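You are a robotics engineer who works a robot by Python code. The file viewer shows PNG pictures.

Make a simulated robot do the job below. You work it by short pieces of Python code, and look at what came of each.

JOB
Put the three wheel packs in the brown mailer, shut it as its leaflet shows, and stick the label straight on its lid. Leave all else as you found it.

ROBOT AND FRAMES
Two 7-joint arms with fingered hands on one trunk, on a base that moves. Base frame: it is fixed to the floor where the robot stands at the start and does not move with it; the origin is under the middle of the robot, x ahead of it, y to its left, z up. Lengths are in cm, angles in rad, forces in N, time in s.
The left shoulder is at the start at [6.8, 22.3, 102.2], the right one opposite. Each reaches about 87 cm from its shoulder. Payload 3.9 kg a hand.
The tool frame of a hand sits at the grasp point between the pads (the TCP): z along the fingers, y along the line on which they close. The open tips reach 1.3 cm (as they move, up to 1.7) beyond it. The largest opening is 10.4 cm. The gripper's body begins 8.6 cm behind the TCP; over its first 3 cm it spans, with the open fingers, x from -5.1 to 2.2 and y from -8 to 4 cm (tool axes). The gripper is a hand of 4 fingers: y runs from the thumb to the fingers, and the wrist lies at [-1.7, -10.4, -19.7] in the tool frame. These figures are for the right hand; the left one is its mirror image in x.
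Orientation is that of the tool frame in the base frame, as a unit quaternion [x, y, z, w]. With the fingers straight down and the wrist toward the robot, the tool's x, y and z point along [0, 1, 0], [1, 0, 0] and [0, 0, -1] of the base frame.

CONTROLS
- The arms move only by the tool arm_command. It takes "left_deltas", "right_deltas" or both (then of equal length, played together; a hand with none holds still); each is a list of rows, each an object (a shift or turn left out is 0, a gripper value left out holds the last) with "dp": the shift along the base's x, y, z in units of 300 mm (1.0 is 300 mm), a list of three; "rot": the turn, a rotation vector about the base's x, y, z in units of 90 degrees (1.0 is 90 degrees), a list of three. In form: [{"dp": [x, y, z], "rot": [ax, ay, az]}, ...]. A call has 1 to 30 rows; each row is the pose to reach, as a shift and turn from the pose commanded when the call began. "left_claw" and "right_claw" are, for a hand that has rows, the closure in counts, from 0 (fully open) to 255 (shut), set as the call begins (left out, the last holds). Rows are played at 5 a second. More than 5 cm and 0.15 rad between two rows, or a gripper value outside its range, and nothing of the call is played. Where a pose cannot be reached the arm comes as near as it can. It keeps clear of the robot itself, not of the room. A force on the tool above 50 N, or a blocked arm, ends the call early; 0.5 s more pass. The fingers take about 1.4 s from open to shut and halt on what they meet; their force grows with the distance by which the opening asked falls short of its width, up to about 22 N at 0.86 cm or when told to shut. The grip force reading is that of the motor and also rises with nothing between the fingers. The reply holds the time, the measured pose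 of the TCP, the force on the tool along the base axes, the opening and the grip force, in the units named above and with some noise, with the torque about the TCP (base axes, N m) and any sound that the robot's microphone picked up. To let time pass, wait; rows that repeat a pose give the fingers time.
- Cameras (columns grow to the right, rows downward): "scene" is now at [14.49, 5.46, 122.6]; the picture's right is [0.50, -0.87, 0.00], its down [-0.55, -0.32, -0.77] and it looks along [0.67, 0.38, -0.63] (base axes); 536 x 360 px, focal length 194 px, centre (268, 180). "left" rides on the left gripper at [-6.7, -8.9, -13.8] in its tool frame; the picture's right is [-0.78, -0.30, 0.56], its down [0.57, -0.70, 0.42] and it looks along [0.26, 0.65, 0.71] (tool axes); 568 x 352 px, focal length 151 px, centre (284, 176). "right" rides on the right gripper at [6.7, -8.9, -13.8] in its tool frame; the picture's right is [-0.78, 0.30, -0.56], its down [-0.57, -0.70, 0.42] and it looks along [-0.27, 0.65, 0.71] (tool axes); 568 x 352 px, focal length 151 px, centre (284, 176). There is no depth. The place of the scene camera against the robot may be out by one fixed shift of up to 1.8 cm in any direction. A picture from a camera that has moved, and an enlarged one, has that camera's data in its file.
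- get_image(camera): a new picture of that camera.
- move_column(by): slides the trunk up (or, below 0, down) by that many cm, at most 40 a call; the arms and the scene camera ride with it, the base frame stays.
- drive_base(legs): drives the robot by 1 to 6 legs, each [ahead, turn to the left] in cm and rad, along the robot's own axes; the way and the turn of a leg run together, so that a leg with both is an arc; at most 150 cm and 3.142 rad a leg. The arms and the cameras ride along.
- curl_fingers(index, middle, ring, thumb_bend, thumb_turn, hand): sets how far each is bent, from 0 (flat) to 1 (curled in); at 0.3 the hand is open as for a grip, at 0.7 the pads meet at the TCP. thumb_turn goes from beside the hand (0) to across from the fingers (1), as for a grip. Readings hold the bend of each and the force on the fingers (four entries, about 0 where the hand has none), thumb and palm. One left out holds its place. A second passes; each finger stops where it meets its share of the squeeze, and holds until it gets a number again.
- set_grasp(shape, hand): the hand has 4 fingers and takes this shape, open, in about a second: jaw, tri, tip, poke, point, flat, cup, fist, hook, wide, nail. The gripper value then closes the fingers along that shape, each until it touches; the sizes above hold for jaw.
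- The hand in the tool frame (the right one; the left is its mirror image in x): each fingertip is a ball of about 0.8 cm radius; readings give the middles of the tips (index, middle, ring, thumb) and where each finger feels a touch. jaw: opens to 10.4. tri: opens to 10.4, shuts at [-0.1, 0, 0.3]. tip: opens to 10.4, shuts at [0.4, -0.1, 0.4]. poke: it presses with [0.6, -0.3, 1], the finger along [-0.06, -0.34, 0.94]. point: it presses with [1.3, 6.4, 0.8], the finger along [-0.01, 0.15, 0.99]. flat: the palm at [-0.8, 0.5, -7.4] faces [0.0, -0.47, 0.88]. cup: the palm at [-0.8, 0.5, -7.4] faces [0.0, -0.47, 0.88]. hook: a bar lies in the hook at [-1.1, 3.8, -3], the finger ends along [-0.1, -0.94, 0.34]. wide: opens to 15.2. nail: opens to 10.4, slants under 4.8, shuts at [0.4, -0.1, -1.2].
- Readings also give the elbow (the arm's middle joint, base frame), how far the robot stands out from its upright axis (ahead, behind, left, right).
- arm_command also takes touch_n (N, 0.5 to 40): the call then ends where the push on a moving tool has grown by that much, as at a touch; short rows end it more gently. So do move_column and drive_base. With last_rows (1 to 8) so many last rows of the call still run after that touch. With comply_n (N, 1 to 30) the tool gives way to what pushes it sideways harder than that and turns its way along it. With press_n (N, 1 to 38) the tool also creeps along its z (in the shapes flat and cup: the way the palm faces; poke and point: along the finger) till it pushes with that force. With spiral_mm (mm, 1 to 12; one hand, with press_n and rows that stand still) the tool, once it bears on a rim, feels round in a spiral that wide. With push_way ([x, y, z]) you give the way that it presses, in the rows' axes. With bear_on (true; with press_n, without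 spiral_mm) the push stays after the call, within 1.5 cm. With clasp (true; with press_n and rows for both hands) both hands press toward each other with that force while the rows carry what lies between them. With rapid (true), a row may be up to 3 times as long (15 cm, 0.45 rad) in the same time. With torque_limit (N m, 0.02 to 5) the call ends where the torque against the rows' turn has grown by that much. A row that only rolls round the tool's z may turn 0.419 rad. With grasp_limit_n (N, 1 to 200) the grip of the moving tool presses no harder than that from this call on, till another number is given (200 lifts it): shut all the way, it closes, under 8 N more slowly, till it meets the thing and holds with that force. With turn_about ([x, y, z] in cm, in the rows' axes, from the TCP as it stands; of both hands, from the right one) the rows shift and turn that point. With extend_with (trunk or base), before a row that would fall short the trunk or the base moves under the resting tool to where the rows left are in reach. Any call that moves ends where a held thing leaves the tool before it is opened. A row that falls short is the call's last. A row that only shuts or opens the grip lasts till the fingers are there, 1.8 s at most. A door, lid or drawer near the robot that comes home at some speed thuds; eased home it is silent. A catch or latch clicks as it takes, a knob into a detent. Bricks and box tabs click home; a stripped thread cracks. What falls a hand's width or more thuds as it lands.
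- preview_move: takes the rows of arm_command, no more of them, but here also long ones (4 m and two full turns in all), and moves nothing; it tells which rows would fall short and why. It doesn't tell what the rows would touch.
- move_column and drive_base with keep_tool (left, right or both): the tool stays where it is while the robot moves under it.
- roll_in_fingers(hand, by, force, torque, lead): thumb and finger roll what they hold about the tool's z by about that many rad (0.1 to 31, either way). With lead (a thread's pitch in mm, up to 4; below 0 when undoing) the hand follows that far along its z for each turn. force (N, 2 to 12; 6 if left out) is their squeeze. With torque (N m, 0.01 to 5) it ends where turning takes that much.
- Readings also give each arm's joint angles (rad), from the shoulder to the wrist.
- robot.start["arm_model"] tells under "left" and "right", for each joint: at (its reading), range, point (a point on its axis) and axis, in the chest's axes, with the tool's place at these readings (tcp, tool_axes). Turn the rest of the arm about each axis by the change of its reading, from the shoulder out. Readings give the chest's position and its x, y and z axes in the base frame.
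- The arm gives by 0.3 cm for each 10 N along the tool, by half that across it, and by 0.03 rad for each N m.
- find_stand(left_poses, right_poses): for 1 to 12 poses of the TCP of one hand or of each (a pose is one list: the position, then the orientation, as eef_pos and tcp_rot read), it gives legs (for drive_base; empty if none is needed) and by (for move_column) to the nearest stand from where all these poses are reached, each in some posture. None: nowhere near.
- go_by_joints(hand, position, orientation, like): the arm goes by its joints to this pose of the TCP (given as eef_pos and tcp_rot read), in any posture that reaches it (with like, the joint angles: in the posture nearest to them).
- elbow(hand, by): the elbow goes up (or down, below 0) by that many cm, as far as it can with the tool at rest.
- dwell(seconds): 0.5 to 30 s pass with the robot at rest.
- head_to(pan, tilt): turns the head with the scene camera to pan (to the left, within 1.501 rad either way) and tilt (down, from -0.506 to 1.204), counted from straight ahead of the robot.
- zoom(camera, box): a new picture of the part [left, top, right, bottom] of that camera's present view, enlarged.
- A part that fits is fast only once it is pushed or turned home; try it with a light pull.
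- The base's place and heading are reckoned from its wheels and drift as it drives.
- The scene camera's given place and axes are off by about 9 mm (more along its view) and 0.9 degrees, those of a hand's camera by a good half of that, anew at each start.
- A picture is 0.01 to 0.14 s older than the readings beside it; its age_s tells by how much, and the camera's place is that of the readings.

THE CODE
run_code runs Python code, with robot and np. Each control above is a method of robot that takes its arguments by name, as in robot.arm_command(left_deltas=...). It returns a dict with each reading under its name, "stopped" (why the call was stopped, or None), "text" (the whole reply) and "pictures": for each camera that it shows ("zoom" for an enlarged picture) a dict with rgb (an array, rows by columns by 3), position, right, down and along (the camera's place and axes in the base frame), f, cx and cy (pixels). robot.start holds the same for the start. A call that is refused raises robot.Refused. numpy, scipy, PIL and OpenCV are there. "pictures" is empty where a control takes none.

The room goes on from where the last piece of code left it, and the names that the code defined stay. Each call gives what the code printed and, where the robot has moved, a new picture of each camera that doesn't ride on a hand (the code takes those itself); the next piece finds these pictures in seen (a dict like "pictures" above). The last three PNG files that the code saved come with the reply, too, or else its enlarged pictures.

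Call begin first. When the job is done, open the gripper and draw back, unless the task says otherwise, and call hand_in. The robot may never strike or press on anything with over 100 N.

Request:
begin()

```text
The code runs in /workdir/runs/start0.
t: 0.0
left_eef_pos: [42.18, 43.59, 90.91]
left_tcp_rot: [0.707, 0.707, 0.0, 0.0]
left_wrist_force: [-0.5, 0.8, 0.9]
left_wrist_torque: [0.01, 0.01, 0.01]
left_gripper_width: 10.35
left_gripper_force: 0.0
left_shape: jaw
left_bend: [0.3, 0.3, 0.3, 0.3, 0.98]
left_finger forces: [0.1, 0.1, 0.1, 0.0, 0.1, 0.1]
left_fingertips: [[-1.19, 5.95, 0.33], [1.06, 5.98, 0.45], [3.5, 6.01, -0.03], [-0.06, -5.99, 0.11]]
left_joint angles: [-0.089, 0.89, 0.648, 2.356, 1.098, -1.77, 0.276]
left_elbow: [7.17, 45.84, 85.4]
right_eef_pos: [56.14, 5.56, 93.3]
right_tcp_rot: [0.707, 0.708, 0.0, 0.0]
right_wrist_force: [0.1, 0.4, -0.2]
right_wrist_torque: [-0.01, 0.04, -0.01]
right_gripper_width: 10.35
right_gripper_force: 0.0
right_shape: jaw
right_bend: [0.3, 0.3, 0.3, 0.3, 0.98]
right_finger forces: [0.0, 0.1, 0.1, 0.0, 0.0, 0.1]
right_fingertips: [[1.2, 5.97, 0.36], [-1.1, 5.95, 0.42], [-3.58, 5.9, -0.04], [0.02, -6.05, 0.12]]
right_joint angles: [1.663, 0.705, -1.171, 1.569, -1.976, 1.496, -1.934]
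right_elbow: [36.3, -29.1, 110.76]
trunk travel left (down, up): [-47.5, 46.5]
robot x, y, heading: [0.06, 0.2, -0.003]
stands out: [64.0, 23.5, 53.4, 35.5]
chest position: [0.1, -0.03, 102.21]
chest axes: [[1.0, 0.0, -0.0001], [0.0, 1.0, -0.0001], [0.0001, 0.0001, 1.0]]
head pan, tilt: [0.522, 0.688]
at 0 s; pictures: scene
```

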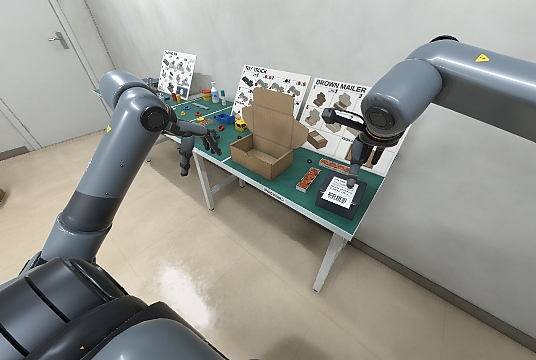

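```python
from PIL import Image
import json
def save(p,name,scale=1):
    im=Image.fromarray(p['rgb'])
    if scale!=1: im=im.resize((int(im.width*scale),int(im.height*scale)),Image.LANCZOS)
    im.save(name)
print(robot.start.keys())
print(robot.start['arm_model'])
r=robot.zoom(camera='scene',box=[200,50,420,230])
p=r['pictures']['zoom']; print({k:v for k,v in p.items() if k!='rgb'},p['rgb'].shape)
save(p,'z1.png')
r=robot.get_image(camera='right'); save(r['pictures']['right'],'r.png',2)
r=robot.get_image(camera='left'); save(r['pictures']['left'],'l.png',2)
```

```text
dict_keys(['stopped', 'text', 't', 'left_eef_pos', 'left_tcp_rot', 'left_wrist_force', 'left_wrist_torque', 'left_gripper_width', 'left_gripper_force', 'left_shape', 'left_bend', 'left_finger forces', 'left_fingertips', 'left_joint angles', 'left_elbow', 'right_eef_pos', 'right_tcp_rot', 'right_wrist_force', 'right_wrist_torque', 'right_gripper_width', 'right_gripper_force', 'right_shape', 'right_bend', 'right_finger forces', 'right_fingertips', 'right_joint angles', 'right_elbow', 'trunk travel left (down, up)', 'robot x, y, heading', 'stands out', 'chest position', 'chest axes', 'head pan, tilt', 'pictures', 'arm_model'])
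{'left': {'at': [-0.08831, 0.89082, 0.64752, 2.35689, 1.09781, -1.77011, 0.27541], 'range': [[-1.15192, 2.96706], [-0.40143, 2.56563], [-2.56563, 2.56563], [0.03491, 2.51327], [-2.86234, 2.86234], [-2.00713, 2.00713], [-3.00197, 3.00197]], 'point': [[6.98, 15.34, 0.01], [6.8, 22.29, 0.02], [6.17, 29.03, -5.41], [7.14, 45.94, -16.88], [15.64, 45.51, -9.43], [31.67, 45.25, 8.4], [34.98, 45.25, 4.01]], 'axis': [[0.0, -0.9553, -0.2957], [0.9961, 0.0261, -0.0841], [0.0731, -0.7767, 0.6256], [0.5618, -0.4863, -0.6693], [-0.634, 0.2667, -0.7259], [-0.2172, -0.9623, -0.1638], [-0.602, 0.0, 0.7985]], 'slides': [False, False, False, False, False, False, False], 'tcp': [42.12, 43.57, -11.25], 'tool_axes': [[0.0001, 1.0, 0.0001], [1.0, -0.0001, 0.0002], [0.0002, 0.0001, -1.0]]}, 'right': {'at': [1.664, 0.70511, -1.17042, 1.56818, -1.97519, 1.49627, -1.93348], 'range': [[-1.15192, 2.96706], [-0.40143, 2.56563], [-2.56563, 2.56563], [0.03491, 2.51327], [-2.86234, 2.86234], [-2.00713, 2.00713], [-3.00197, 3.00197]], 'point': [[6.98, -15.37, 0.01], [9.03, -21.66, 2.15], [16.97, -24.7, 3.87], [36.46, -29.03, 8.34], [42.75, -19.92, 10.61], [45.74, 3.87, 10.7], [49.06, 3.87, 6.31]], 'axis': [[0.0, -0.9554, 0.2954], [0.0933, -0.2941, -0.9512], [0.915, -0.3512, 0.1983], [-0.2389, -0.0757, 0.9681], [0.3274, 0.9323, 0.1537], [-0.7465, 0.3549, -0.5628], [0.602, 0.0, -0.7985]], 'slides': [False, False, False, False, False, False, False], 'tcp': [56.19, 5.56, -8.95], 'tool_axes': [[0.0001, 1.0, 0.0001], [1.0, -0.0001, 0.0003], [0.0003, 0.0001, -1.0]]}}
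{'position': array([ 14.49,   5.46, 122.6 ]), 'right': array([ 4.980e-01, -8.672e-01,  1.000e-04]), 'down': array([-0.5503, -0.3161, -0.7729]), 'along': array([ 0.6702,  0.3849, -0.6346]), 'f': 387.4, 'cx': 184.0, 'cy': 260.0, 'age_s': 0.029} (360, 536, 3)
at 0 s; pictures: z1.png, r.png, l.png
```

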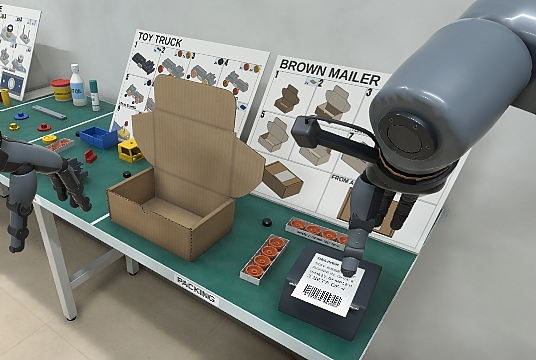

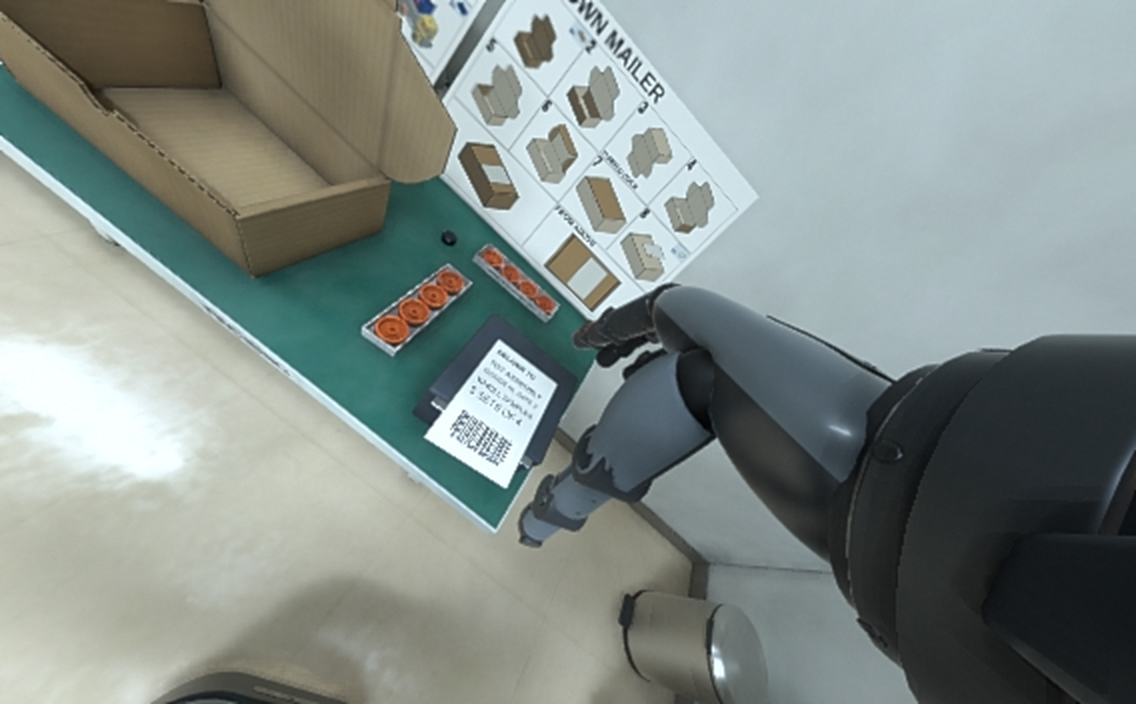

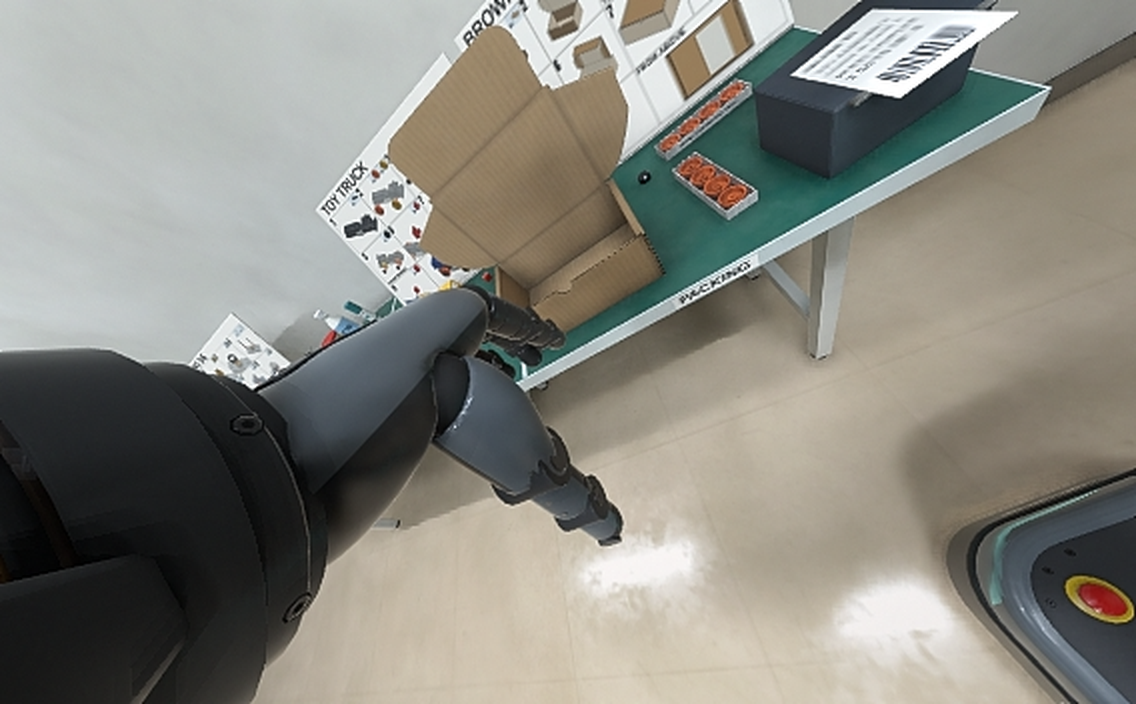

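```python
from scipy.spatial.transform import Rotation as R
def zoom(cam,box,name,scale=2):
    r=robot.zoom(camera=cam,box=box); p=r['pictures']['zoom']; save(p,name,scale); return p
def img(cam,name=None,scale=2):
    r=robot.get_image(camera=cam); p=r['pictures'][cam]
    if name: save(p,name,scale)
    return p
def ray(p,u,v):
    d=np.array(p['along'])+np.array(p['right'])*(u-p['cx'])/p['f']+np.array(p['down'])*(v-p['cy'])/p['f']
    return np.array(p['position']),d/np.linalg.norm(d)
def onz(p,u,v,z):
    o,d=ray(p,u,v); return o+d*(z-o[2])/d[2]
def tri(*obs):
    A=np.zeros((3,3));b=np.zeros(3)
    for p,u,v in obs:
        o,d=ray(p,u,v); M=np.eye(3)-np.outer(d,d); A+=M;b+=M@o
    x=np.linalg.solve(A,b)
    res=[np.linalg.norm(np.cross(x-ray(p,u,v)[0],ray(p,u,v)[1])) for p,u,v in obs]
    return np.round(x,2),np.round(res,2)
def proj(p,x):
    d=np.array(x)-p['position']; z=d@p['along']
    return np.array([p['cx']+p['f']*(d@p['right'])/z,p['cy']+p['f']*(d@p['down'])/z])
S0=p; R0=img('right'); L0=img('left')
zoom('right',[210,0,390,170],'a.png',2)
zoom('right',[170,110,310,260],'b.png',2)
zoom('scene',[290,140,390,230],'c.png',2)
print(tri((S0,360,360),(R0,497/2,530/2),(L0,1048/2,88/2)))
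print(tri((S0,190,260),(R0,255/2,277/2),(L0,664/2,273/2)))
print(tri((S0,267,223),(R0,449/2,238/2),(L0,644/2,178/2)))
print(tri((S0,192,229),(R0,238/2,217/2),(L0,643/2,233/2)))
print(tri((S0,346,316),(R0,507/2,487/2),(L0,1018/2,12/2)))
print(tri((S0,291,295),(R0,425/2,438/2),(L0,897/2,98/2)))
```

```text
(array([52.76,  1.21, 76.94]), array([2.31, 0.82, 1.93]))
(array([61.55, 31.46, 76.05]), array([1.87, 1.18, 1.15]))
(array([81.23, 23.84, 75.44]), array([1.72, 1.15, 0.8 ]))
(array([61.91, 31.46, 82.74]), array([1.88, 1.02, 1.08]))
(array([54.41,  4.35, 83.32]), array([1.46, 0.66, 1.21]))
(array([54.76, 11.74, 83.17]), array([1.48, 0.87, 1.15]))
at 0 s; pictures: a.png, b.png, c.png
```

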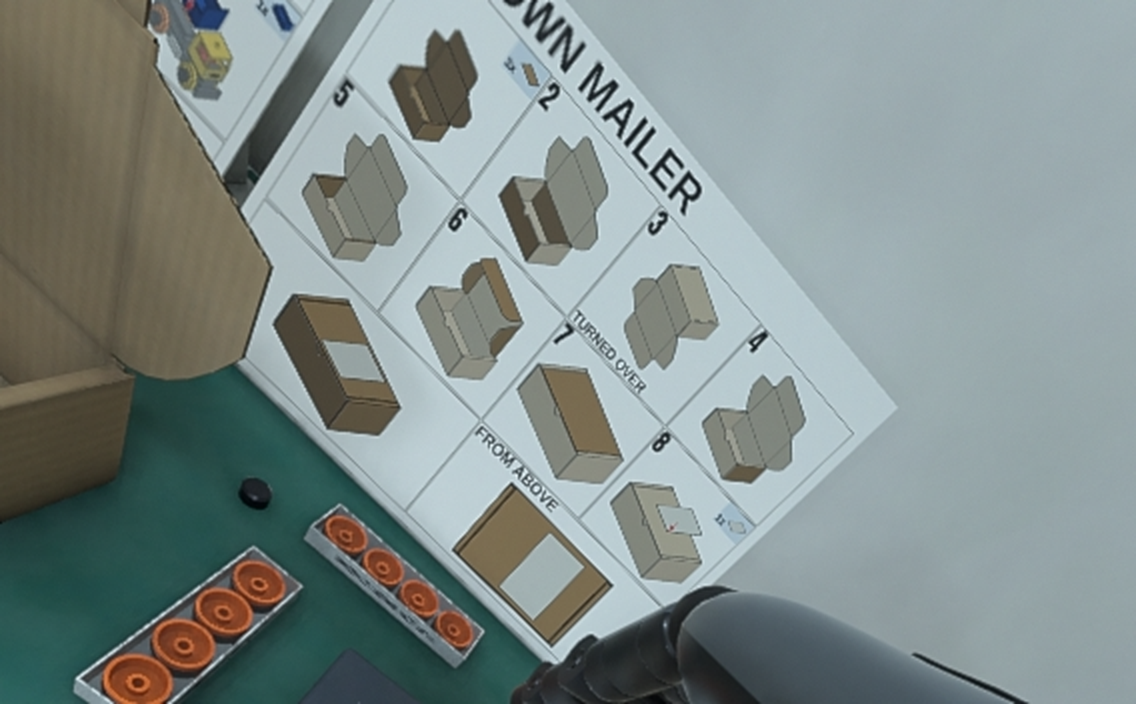

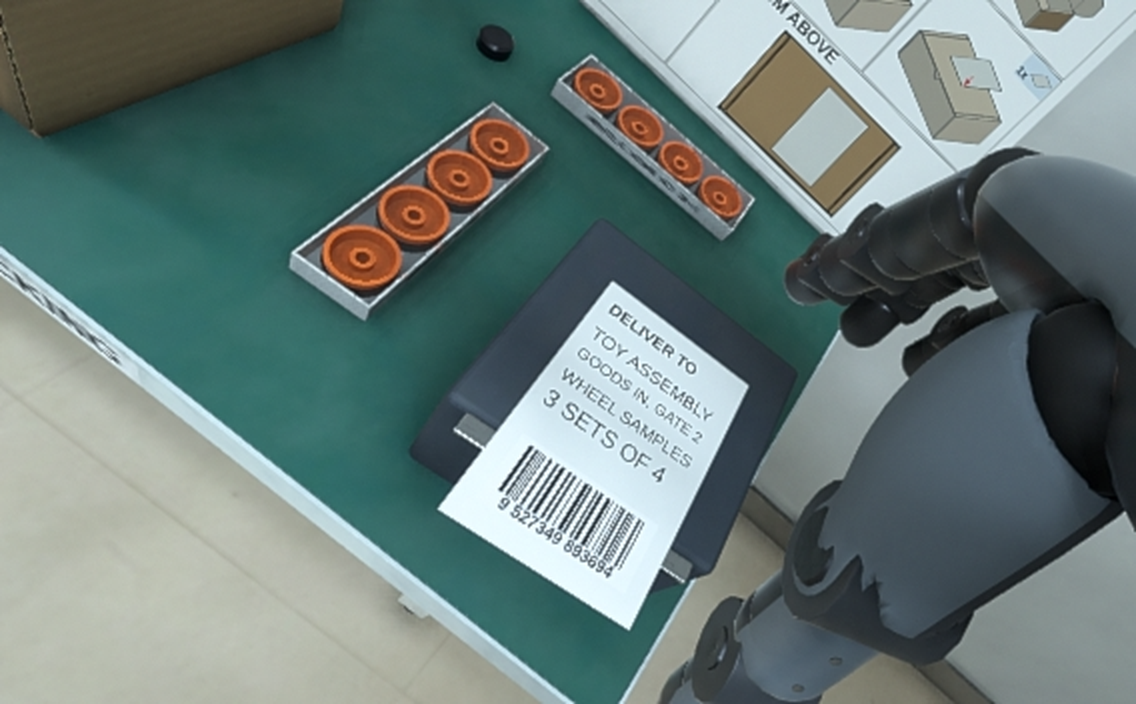

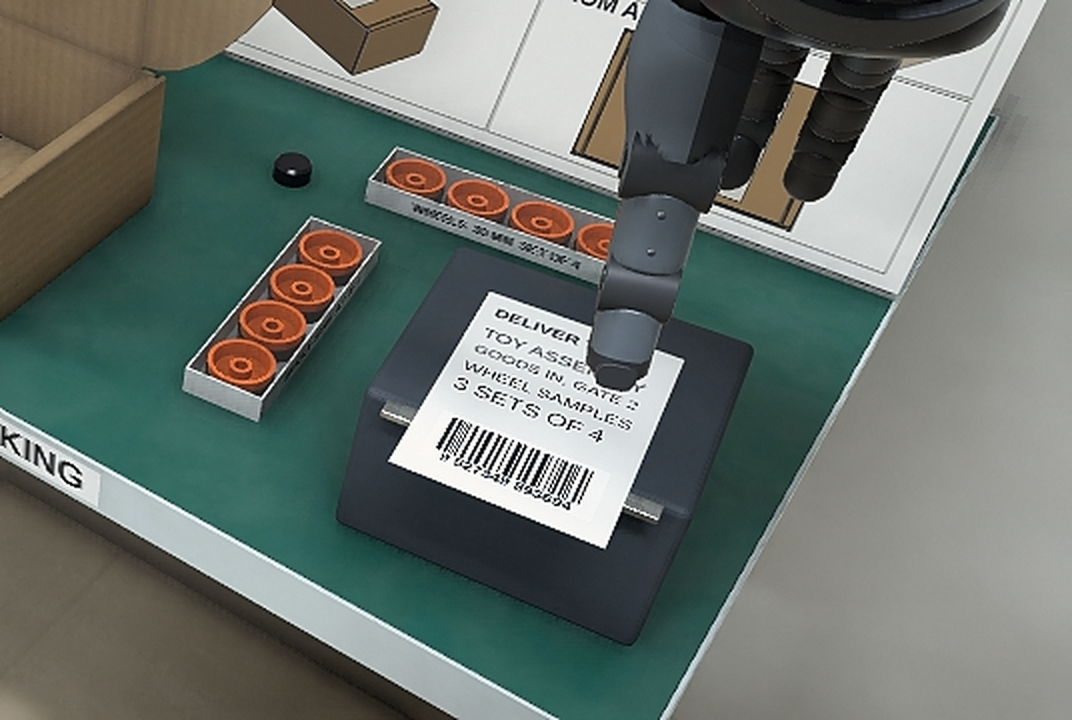

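```python
ST=dict(robot.start)
def upd(r):
    global ST
    for k,v in r.items():
        if k not in('pictures','text'): ST[k]=v
    return r
def pose(h): return np.array(ST[h+'_eef_pos'],float),R.from_quat(ST[h+'_tcp_rot'])
def brief(r,h=None):
    hs=[h] if h else ['left','right']
    print('t',r.get('t'),'stopped',r.get('stopped'))
    for h in hs:
        print(' ',h,r.get(h+'_eef_pos'),r.get(h+'_tcp_rot'),'F',r.get(h+'_wrist_force'),'w',r.get(h+'_gripper_width'),'gf',r.get(h+'_gripper_force'),'ff',r.get(h+'_finger forces'))
    for l in r['text'].split('\n'):
        if any(w in l.lower() for w in('sound','short','touch','click','thud','heard','stop')): print('  >>',l)
r=upd(robot.move_column(by=28)); print(r['text'])
r=upd(robot.head_to(pan=0.45,tilt=0.85))
S1=img('scene','s.png',2)
R1=img('right','r.png'); L1=img('left','l.png')
```

```text
t: 3.9
left_eef_pos: [42.25, 43.69, 118.84]
left_tcp_rot: [0.707, 0.707, 0.0, 0.0]
left_wrist_force: [0.2, 0.4, -0.6]
left_wrist_torque: [0.02, 0.04, -0.01]
left_gripper_width: 10.35
left_gripper_force: 0.1
left_shape: jaw
left_bend: [0.3, 0.3, 0.3, 0.3, 0.98]
left_finger forces: [0.0, 0.1, 0.1, 0.0, 0.1, 0.0]
left_fingertips: [[-1.19, 5.95, 0.33], [1.06, 5.98, 0.45], [3.5, 6.01, -0.03], [-0.06, -5.99, 0.11]]
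left_joint angles: [-0.086, 0.894, 0.649, 2.354, 1.101, -1.773, 0.278]
left_elbow: [7.35, 46.08, 113.05]
right_eef_pos: [56.24, 5.67, 121.04]
right_tcp_rot: [0.707, 0.708, 0.0, 0.0]
right_wrist_force: [0.2, 0.1, -0.2]
right_wrist_torque: [-0.04, -0.01, 0.01]
right_gripper_width: 10.35
right_gripper_force: 0.1
right_shape: jaw
right_bend: [0.3, 0.3, 0.3, 0.3, 0.98]
right_finger forces: [0.0, 0.0, 0.0, 0.1, 0.1, 0.0]
right_fingertips: [[1.2, 5.97, 0.36], [-1.1, 5.95, 0.42], [-3.51, 6.01, 0.07], [0.02, -6.05, 0.12]]
right_joint angles: [1.665, 0.705, -1.169, 1.569, -1.974, 1.497, -1.934]
right_elbow: [36.4, -28.99, 138.51]
trunk travel left (down, up): [-75.5, 18.5]
robot x, y, heading: [0.06, 0.2, -0.003]
stands out: [64.0, 23.5, 53.5, 35.5]
chest position: [0.1, -0.02, 129.93]
chest axes: [[1.0, 0.0, -0.0005], [0.0, 1.0, -0.0003], [0.0005, 0.0003, 1.0]]
head pan, tilt: [0.522, 0.688]
at 5 s; pictures: scene, s.png, r.png, l.png
```

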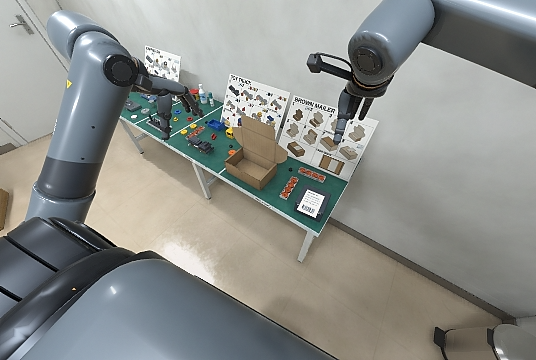

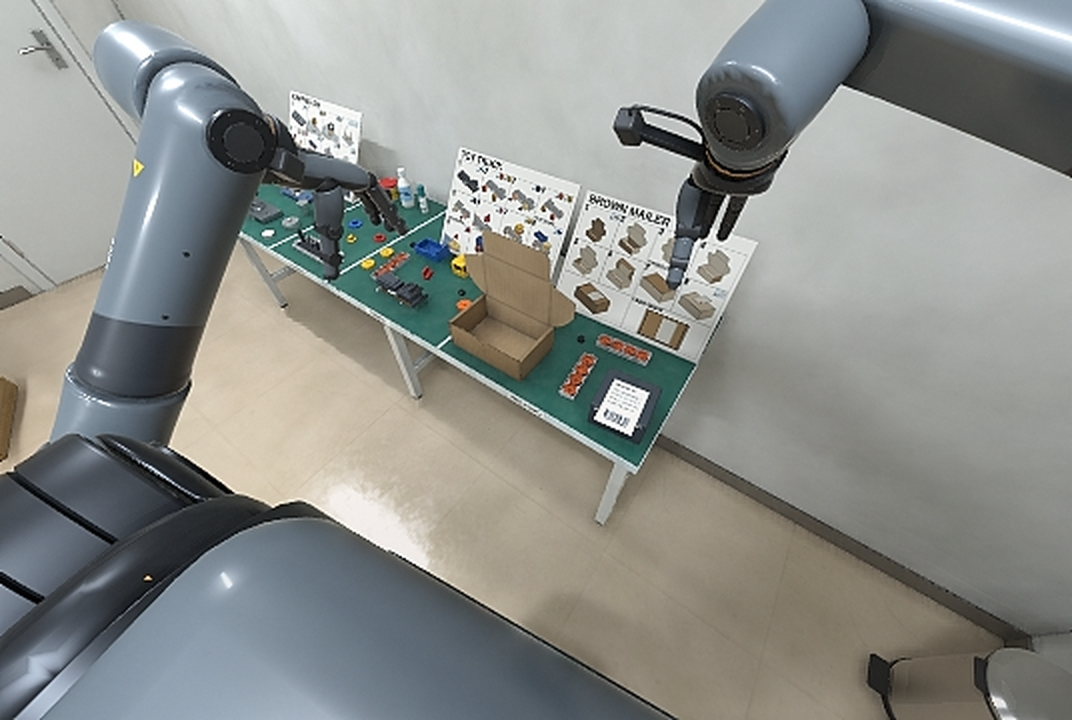

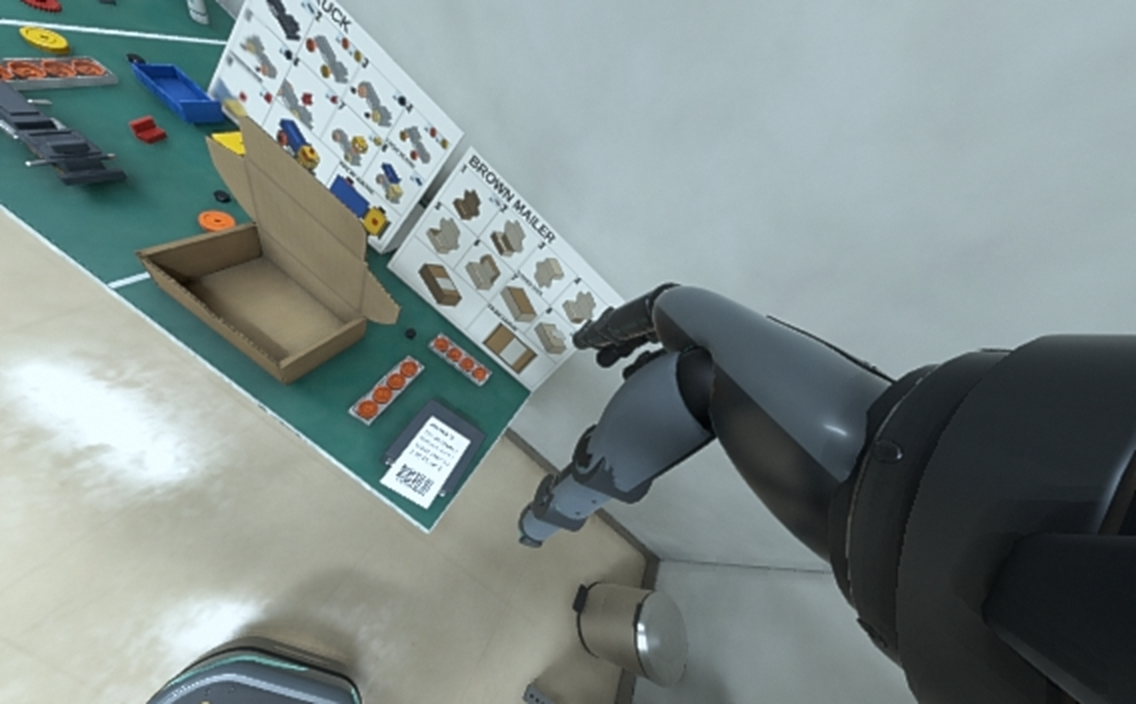

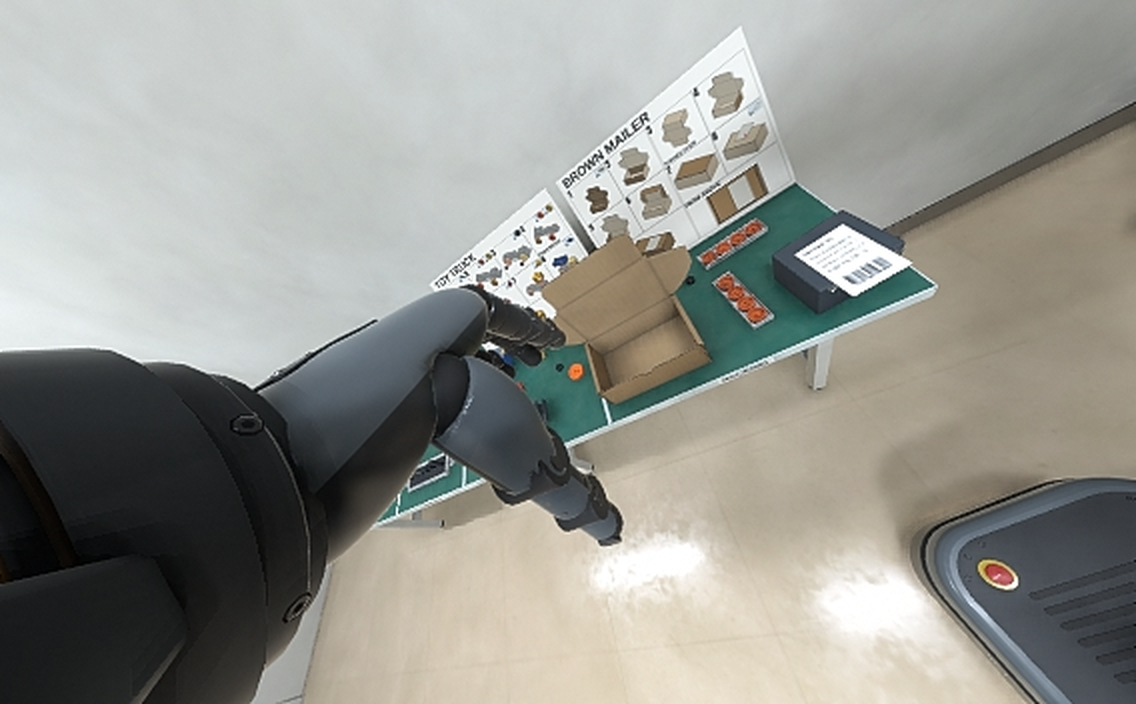

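```python
Z1=zoom('scene',[170,105,260,165],'a.png',2)
Z2=zoom('scene',[275,90,385,185],'b.png',2)
Z3=zoom('scene',[115,70,225,145],'c.png',2)
```

```text
at 5 s; pictures: a.png, b.png, c.png
```

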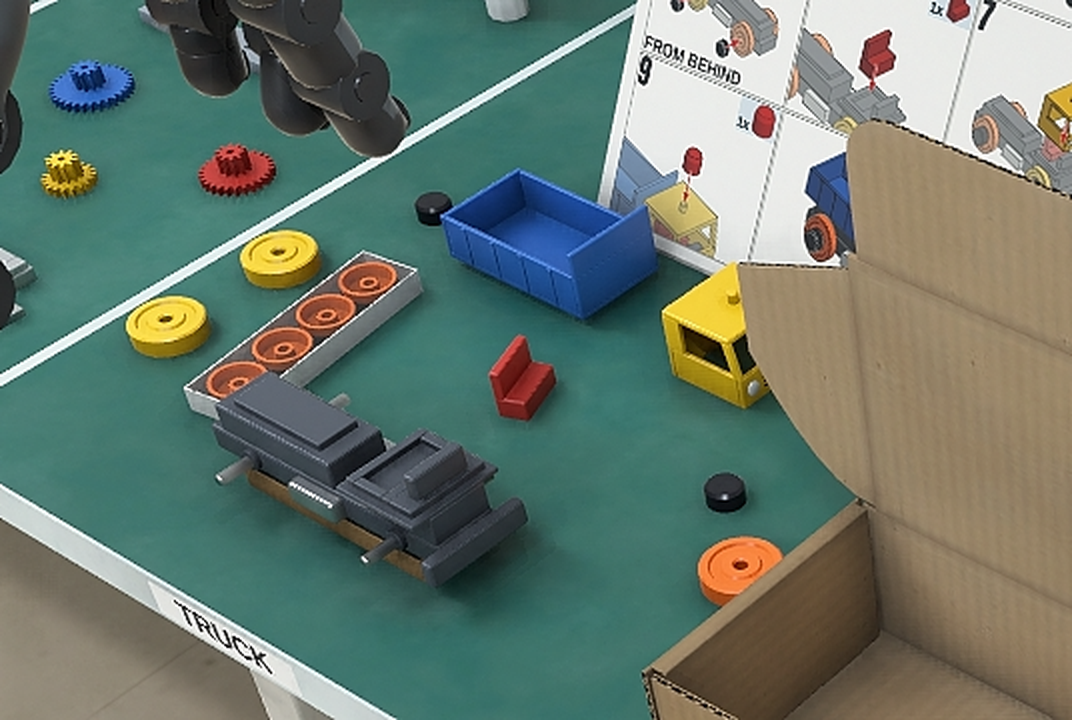

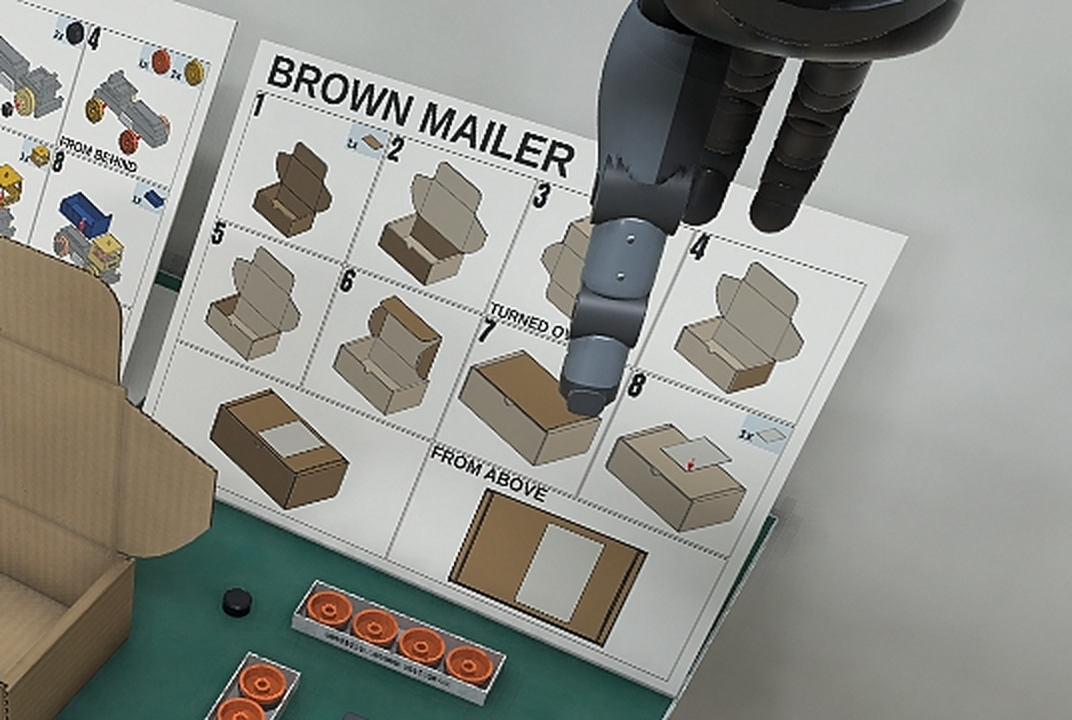

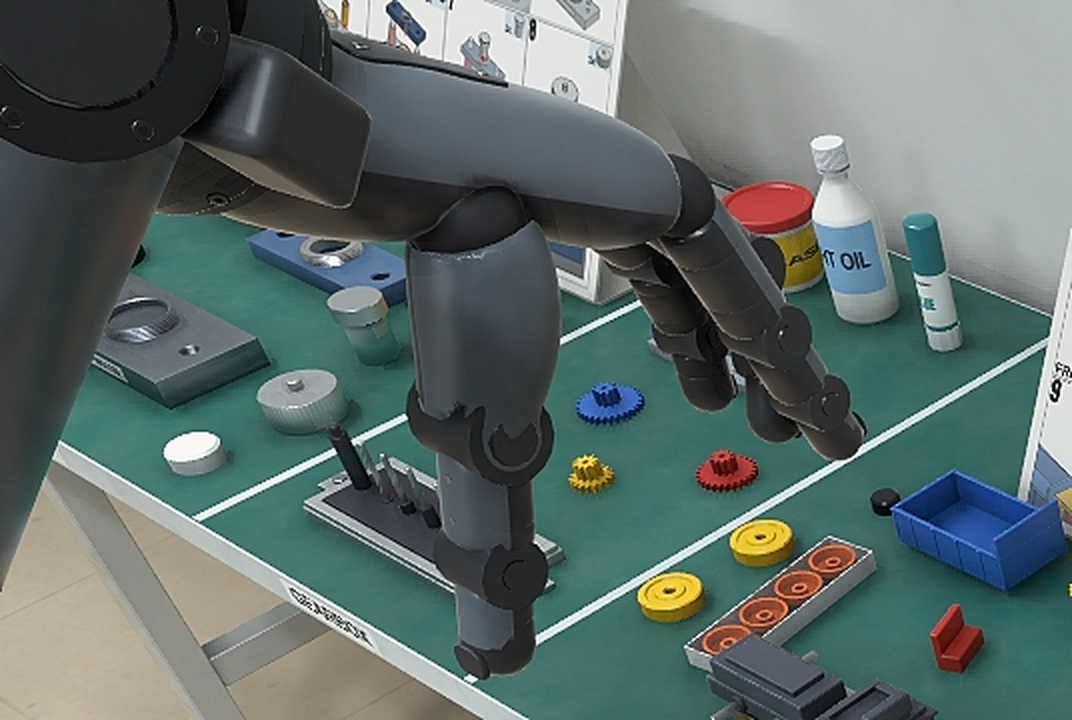

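```python
print(onz(Z1,300/2,330/2,76.5), onz(S1,520/2,380/2,75),onz(S1,452/2,342/2,75),onz(S1,637/2,470/2,75),onz(S1,440/2,352/2,75))
a=np.arctan2(42,10)
r=upd(robot.drive_base(legs=[[0,float(a)],[float(np.hypot(42,10)),0],[0,float(-a)]])); print(r['text'])
r=upd(robot.head_to(pan=0.0,tilt=0.85))
```

```text
[87.19707624 90.7689538  76.5       ] [64.80675689 33.12451917 75.        ] [68.3768292  55.17310317 75.        ] [54.43931227  1.09201017 75.        ] [64.02695569 55.94506692 75.        ]
t: 14.4
left_eef_pos: [52.22, 87.25, 118.98]
left_tcp_rot: [0.702, 0.712, 0.0, 0.0]
left_wrist_force: [-0.3, -0.8, 0.4]
left_wrist_torque: [-0.01, -0.05, 0.01]
left_gripper_width: 10.35
left_gripper_force: 0.0
left_shape: jaw
left_bend: [0.3, 0.3, 0.3, 0.3, 0.98]
left_finger forces: [0.0, 0.0, 0.1, 0.0, 0.0, 0.0]
left_fingertips: [[-1.19, 5.95, 0.33], [1.06, 5.98, 0.45], [3.5, 6.01, -0.03], [-0.06, -5.99, 0.11]]
left_joint angles: [-0.084, 0.895, 0.651, 2.354, 1.103, -1.775, 0.278]
left_elbow: [17.4, 88.94, 113.45]
right_eef_pos: [66.95, 49.49, 121.25]
right_tcp_rot: [0.701, 0.713, 0.0, 0.0]
right_wrist_force: [-0.3, 0.1, -1.1]
right_wrist_torque: [0.0, 0.0, -0.02]
right_gripper_width: 10.35
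right_gripper_force: 0.0
right_shape: jaw
right_bend: [0.3, 0.3, 0.3, 0.3, 0.98]
right_finger forces: [0.0, 0.0, 0.1, 0.0, 0.0, 0.1]
right_fingertips: [[1.2, 5.97, 0.36], [-1.1, 5.95, 0.42], [-3.51, 6.01, 0.07], [0.02, -6.05, 0.12]]
right_joint angles: [1.667, 0.707, -1.168, 1.567, -1.97, 1.499, -1.936]
right_elbow: [47.77, 14.43, 138.69]
trunk travel left (down, up): [-75.3, 18.7]
robot x, y, heading: [10.49, 43.03, 0.017]
stands out: [63.9, 23.6, 53.5, 35.4]
chest position: [10.91, 43.06, 130.15]
chest axes: [[0.9999, 0.0147, 0.0], [-0.0147, 0.9999, -0.0005], [0.0, 0.0005, 1.0]]
head pan, tilt: [0.449, 0.85]
at 16 s; pictures: scene
```

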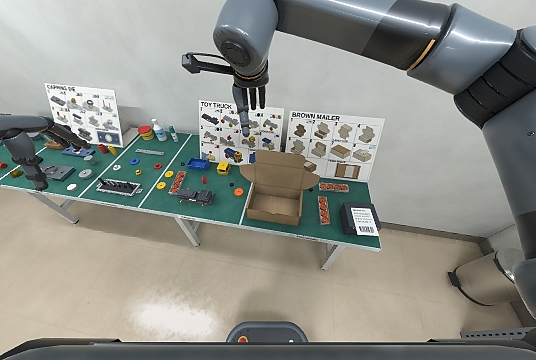

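```python
S2=img('scene')
print({k:v for k,v in S2.items() if k!='rgb'})
Z1=zoom('scene',[285,110,385,185],'a.png',2)
Z2=zoom('scene',[220,140,350,240],'b.png',2)
Z3=zoom('scene',[145,150,245,215],'c.png',2)
```

```text
{'position': array([ 25.72,  43.27, 148.71]), 'right': array([ 1.610e-02, -9.999e-01,  2.000e-04]), 'down': array([-0.7508, -0.0122, -0.6605]), 'along': array([ 0.6604,  0.0105, -0.7509]), 'f': 193.7, 'cx': 268.0, 'cy': 180.0, 'age_s': 0.027}
at 16 s; pictures: a.png, b.png, c.png
```

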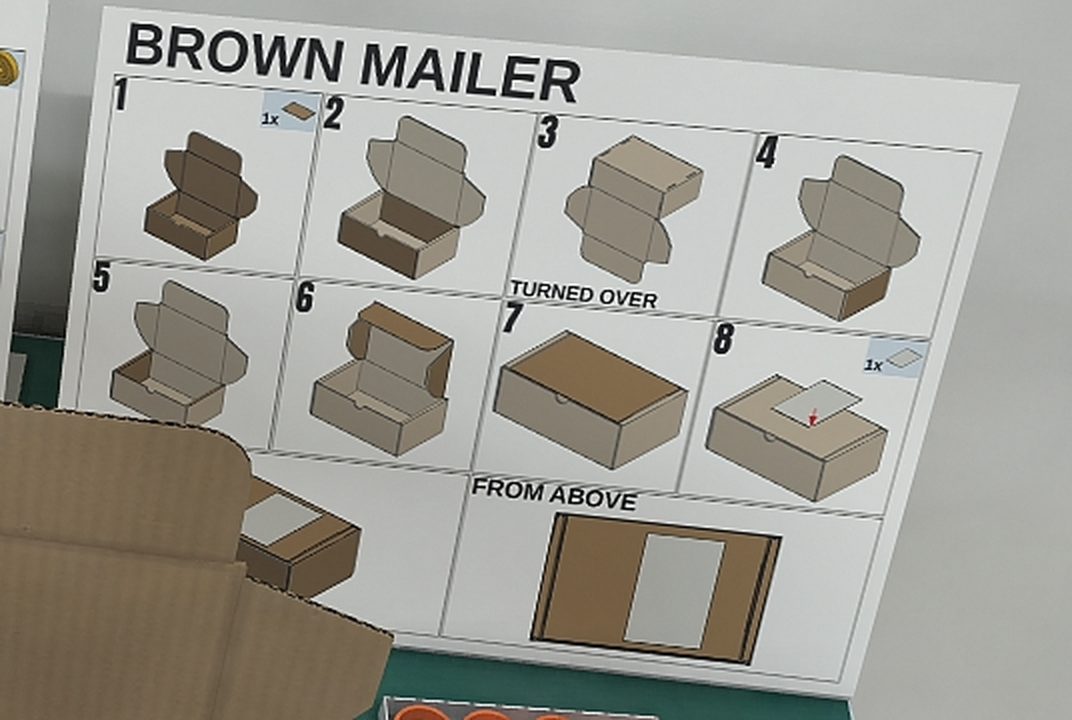

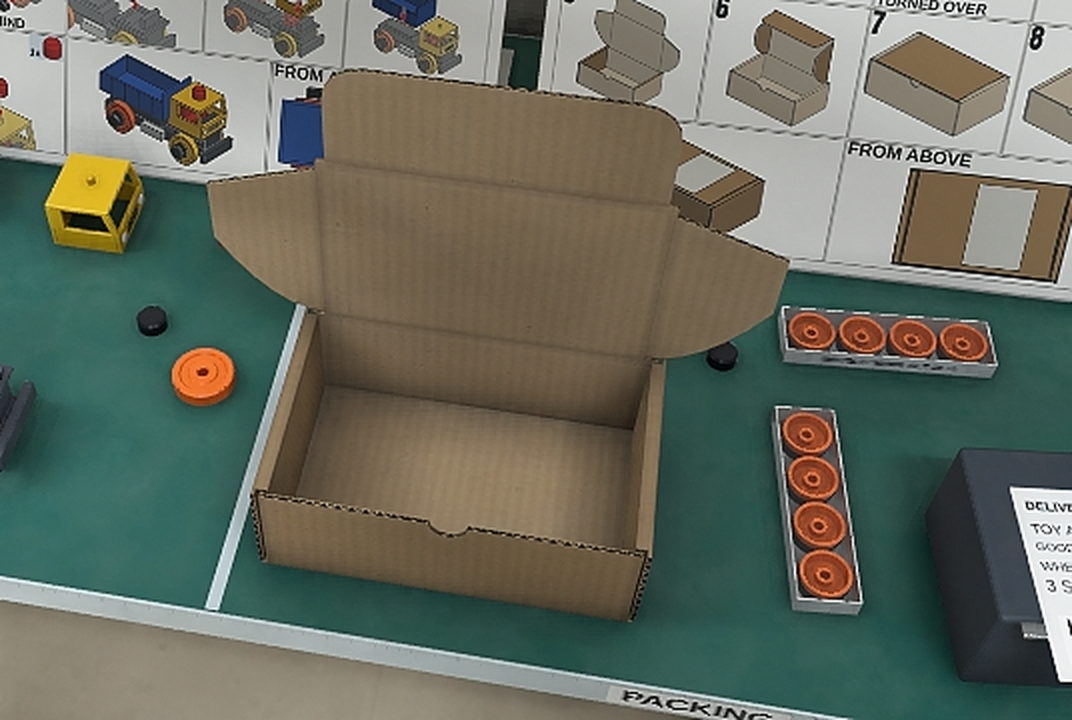

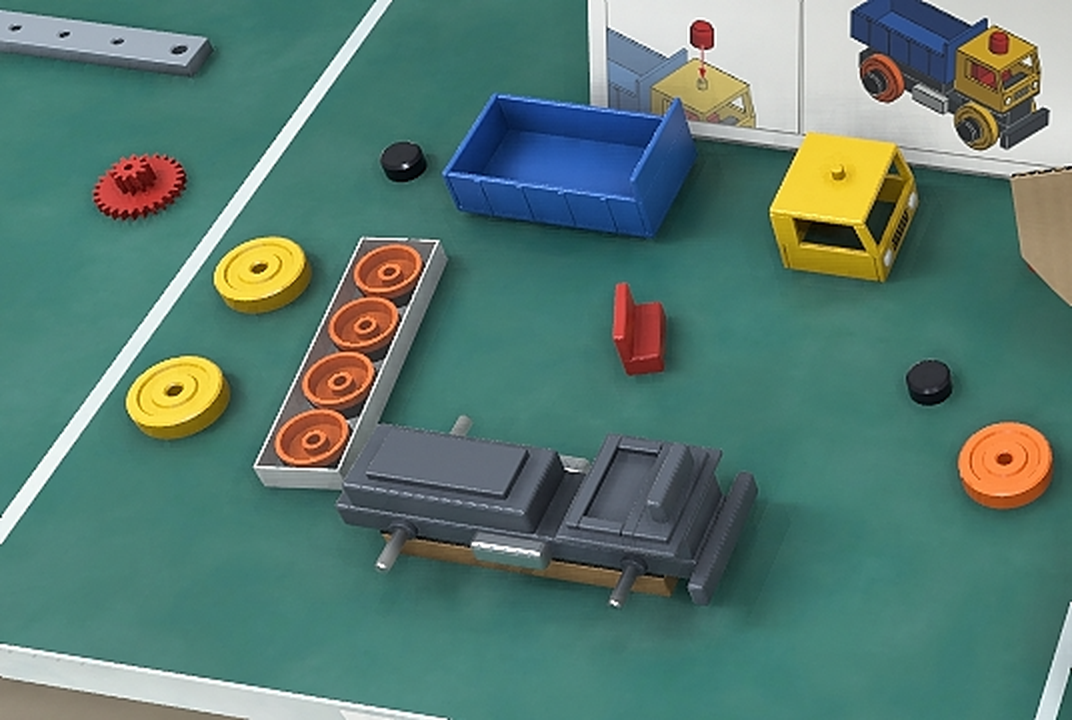

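```python
R0T=R.from_matrix(np.array([[0,1,0],[1,0,0],[0,0,-1.]]).T)
def Rz(d): return R.from_euler('z',d,degrees=True)
def Ry(d): return R.from_euler('y',d,degrees=True)
def Rx(d): return R.from_euler('x',d,degrees=True)
CMD={}
def cmdpose(h):
    return pose(h)
def rows_for(h,way,step=3.0,astep=0.12,hold=0):
    p0,r0=cmdpose(h); rows=[]; pa,ra=p0,r0
    for pb,rb in way:
        pb=pa if pb is None else np.array(pb,float); rb=ra if rb is None else rb
        dv=(rb*ra.inv()).as_rotvec()
        n=max(1,int(np.ceil(max(np.linalg.norm(pb-pa)/step,np.linalg.norm(dv)/astep)-1e-6)))
        for i in range(1,n+1):
            rows.append((pa+(pb-pa)*i/n,R.from_rotvec(dv*i/n)*ra))
        pa,ra=pb,rb
    rows+= [rows[-1]]*hold
    return rows
def enc(rows,p0,r0):
    return [{'dp':((p-p0)/30).tolist(),'rot':((r*r0.inv()).as_rotvec()/(np.pi/2)).tolist()} for p,r in rows]
def play(h,rows,claw=None,quiet=False,**kw):
    while rows:
        ch,rows=rows[:30],rows[30:]
        p0,r0=cmdpose(h)
        a={h+'_deltas':enc(ch,p0,r0)}
        if claw is not None: a[h+'_claw']=int(claw)
        r=upd(robot.arm_command(**a,**kw))
        if r['stopped']: break
    if not quiet: brief(r,h)
    return r
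def mv(h,p=None,rot=None,step=3.0,astep=0.12,hold=0,**kw):
    return play(h,rows_for(h,[(p,rot)],step,astep,hold),**kw)
def path(h,way,step=3.0,astep=0.12,hold=0,**kw):
    return play(h,rows_for(h,way,step,astep,hold),**kw)
def rel(h,d,**kw): return mv(h,pose(h)[0]+np.array(d,float),None,**kw)
def prev(h,way):
    p0,r0=pose(h)
    r=robot.preview_move(**{h+'_deltas':enc([(np.array(p,float),q) for p,q in way],p0,r0)})
    print(r['text'])
VIEWS={}
def snap(cam,key,name=None,scale=2):
    p=img(cam,name,scale); p['tool']=pose(cam) if cam!='scene' else None; VIEWS[key]=p; return p
snap('right','r1','a.png'); snap('left','l1','b.png')
prev('right',[([60,25,108],R0T)])
prev('left',[([62,62,108],R0T)])
```

```text
every row is in reach
right fingertips at the last pose, as now bent (base frame): [[65.9, 26.1, 107.8], [66.0, 23.8, 107.7], [66.0, 21.4, 108.1], [54.0, 24.9, 108.0]]
every row is in reach
left fingertips at the last pose, as now bent (base frame): [[68.0, 60.8, 107.7], [68.1, 63.1, 107.6], [68.2, 65.5, 108.0], [56.1, 62.0, 107.9]]
at 16 s; pictures: scene, a.png, b.png
```

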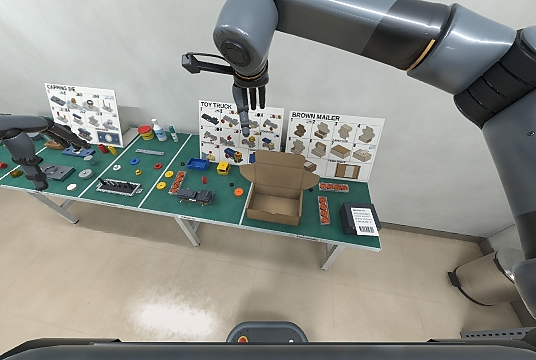

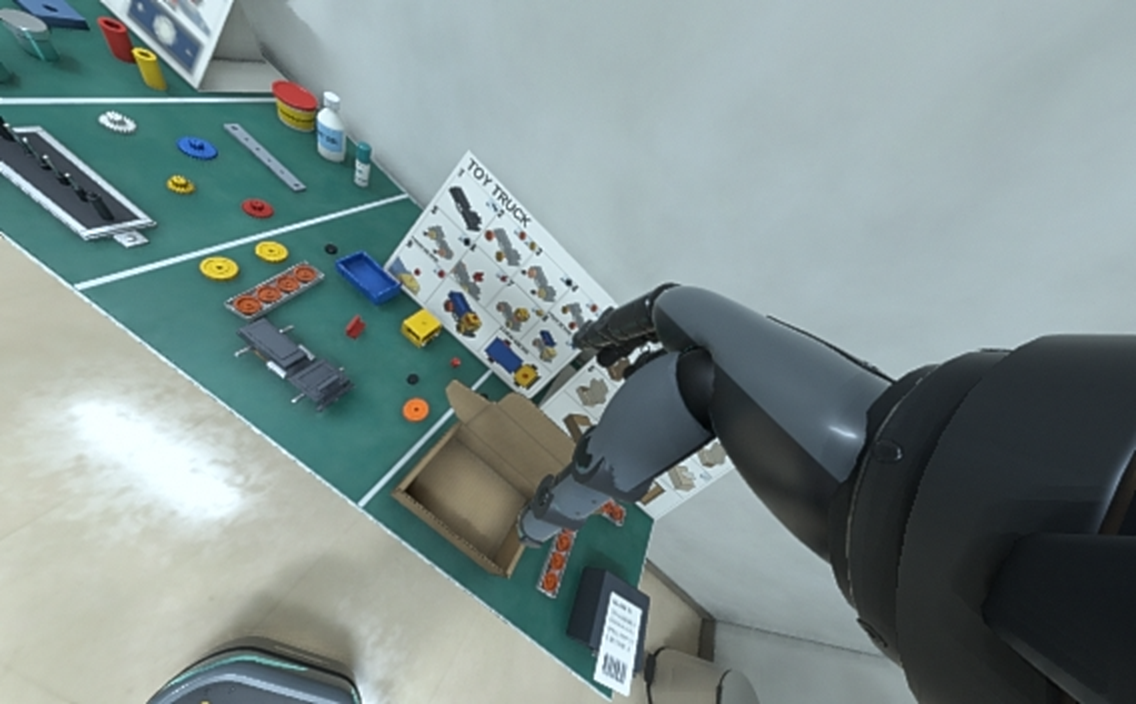

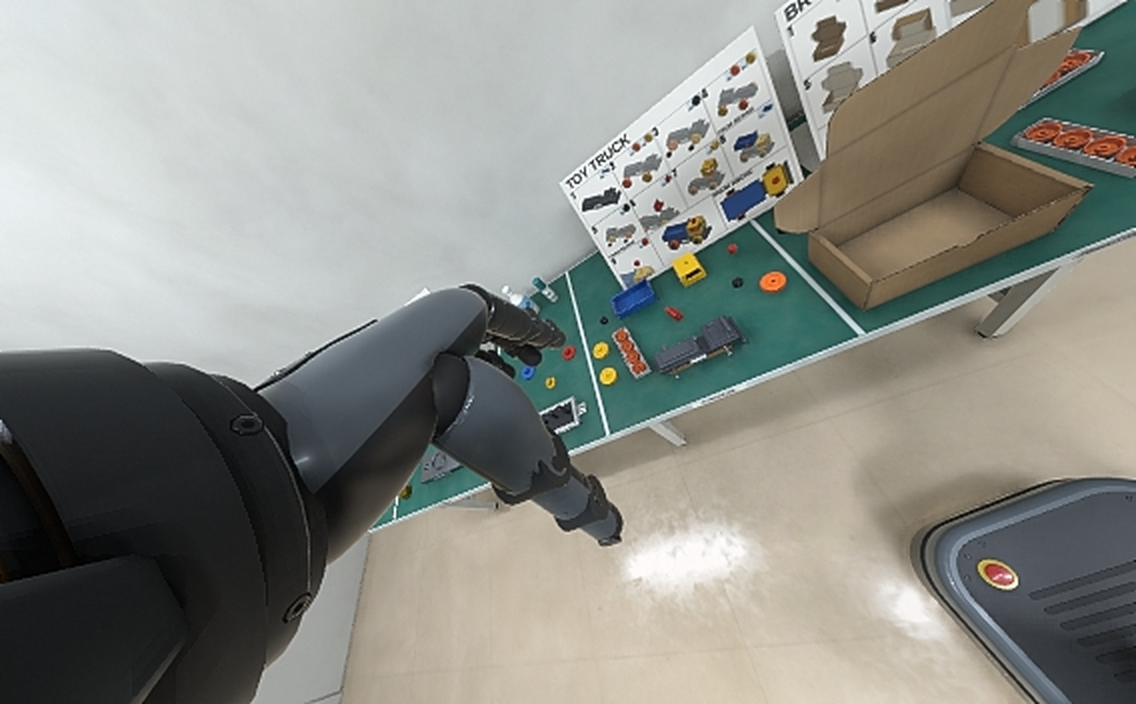

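```python
mv('right',[60,25,112],R0T,step=4); snap('right','r2','a.png')
r=upd(robot.move_column(by=-8))
mv('right',[64,8,100],R0T,step=4); snap('right','r3','b.png')
mv('left',[60,68,102],R0T,step=4); snap('left','l2','c.png')
snap('scene','s3')
```

```text
t 18.4 stopped None
  right [59.97, 25.14, 112.11] [0.708, 0.706, 0.001, -0.002] F [0.1, 0.5, -0.9] w 10.35 gf 0.1 ff [0.0, 0.0, 0.0, 0.0, 0.0, 0.1]
t 21.4 stopped None
  right [63.74, 7.86, 99.91] [0.707, 0.707, -0.002, 0.0] F [-0.5, -0.6, -0.2] w 10.35 gf 0.1 ff [0.0, 0.1, 0.0, 0.0, 0.0, 0.0]
t 23.2 stopped None
  left [59.82, 68.36, 102.24] [0.707, 0.707, 0.0, 0.001] F [0.3, -0.3, 0.1] w 10.35 gf 0.1 ff [0.0, 0.1, 0.0, 0.0, 0.0, 0.1]
at 23 s; pictures: scene, a.png, b.png, c.png
```

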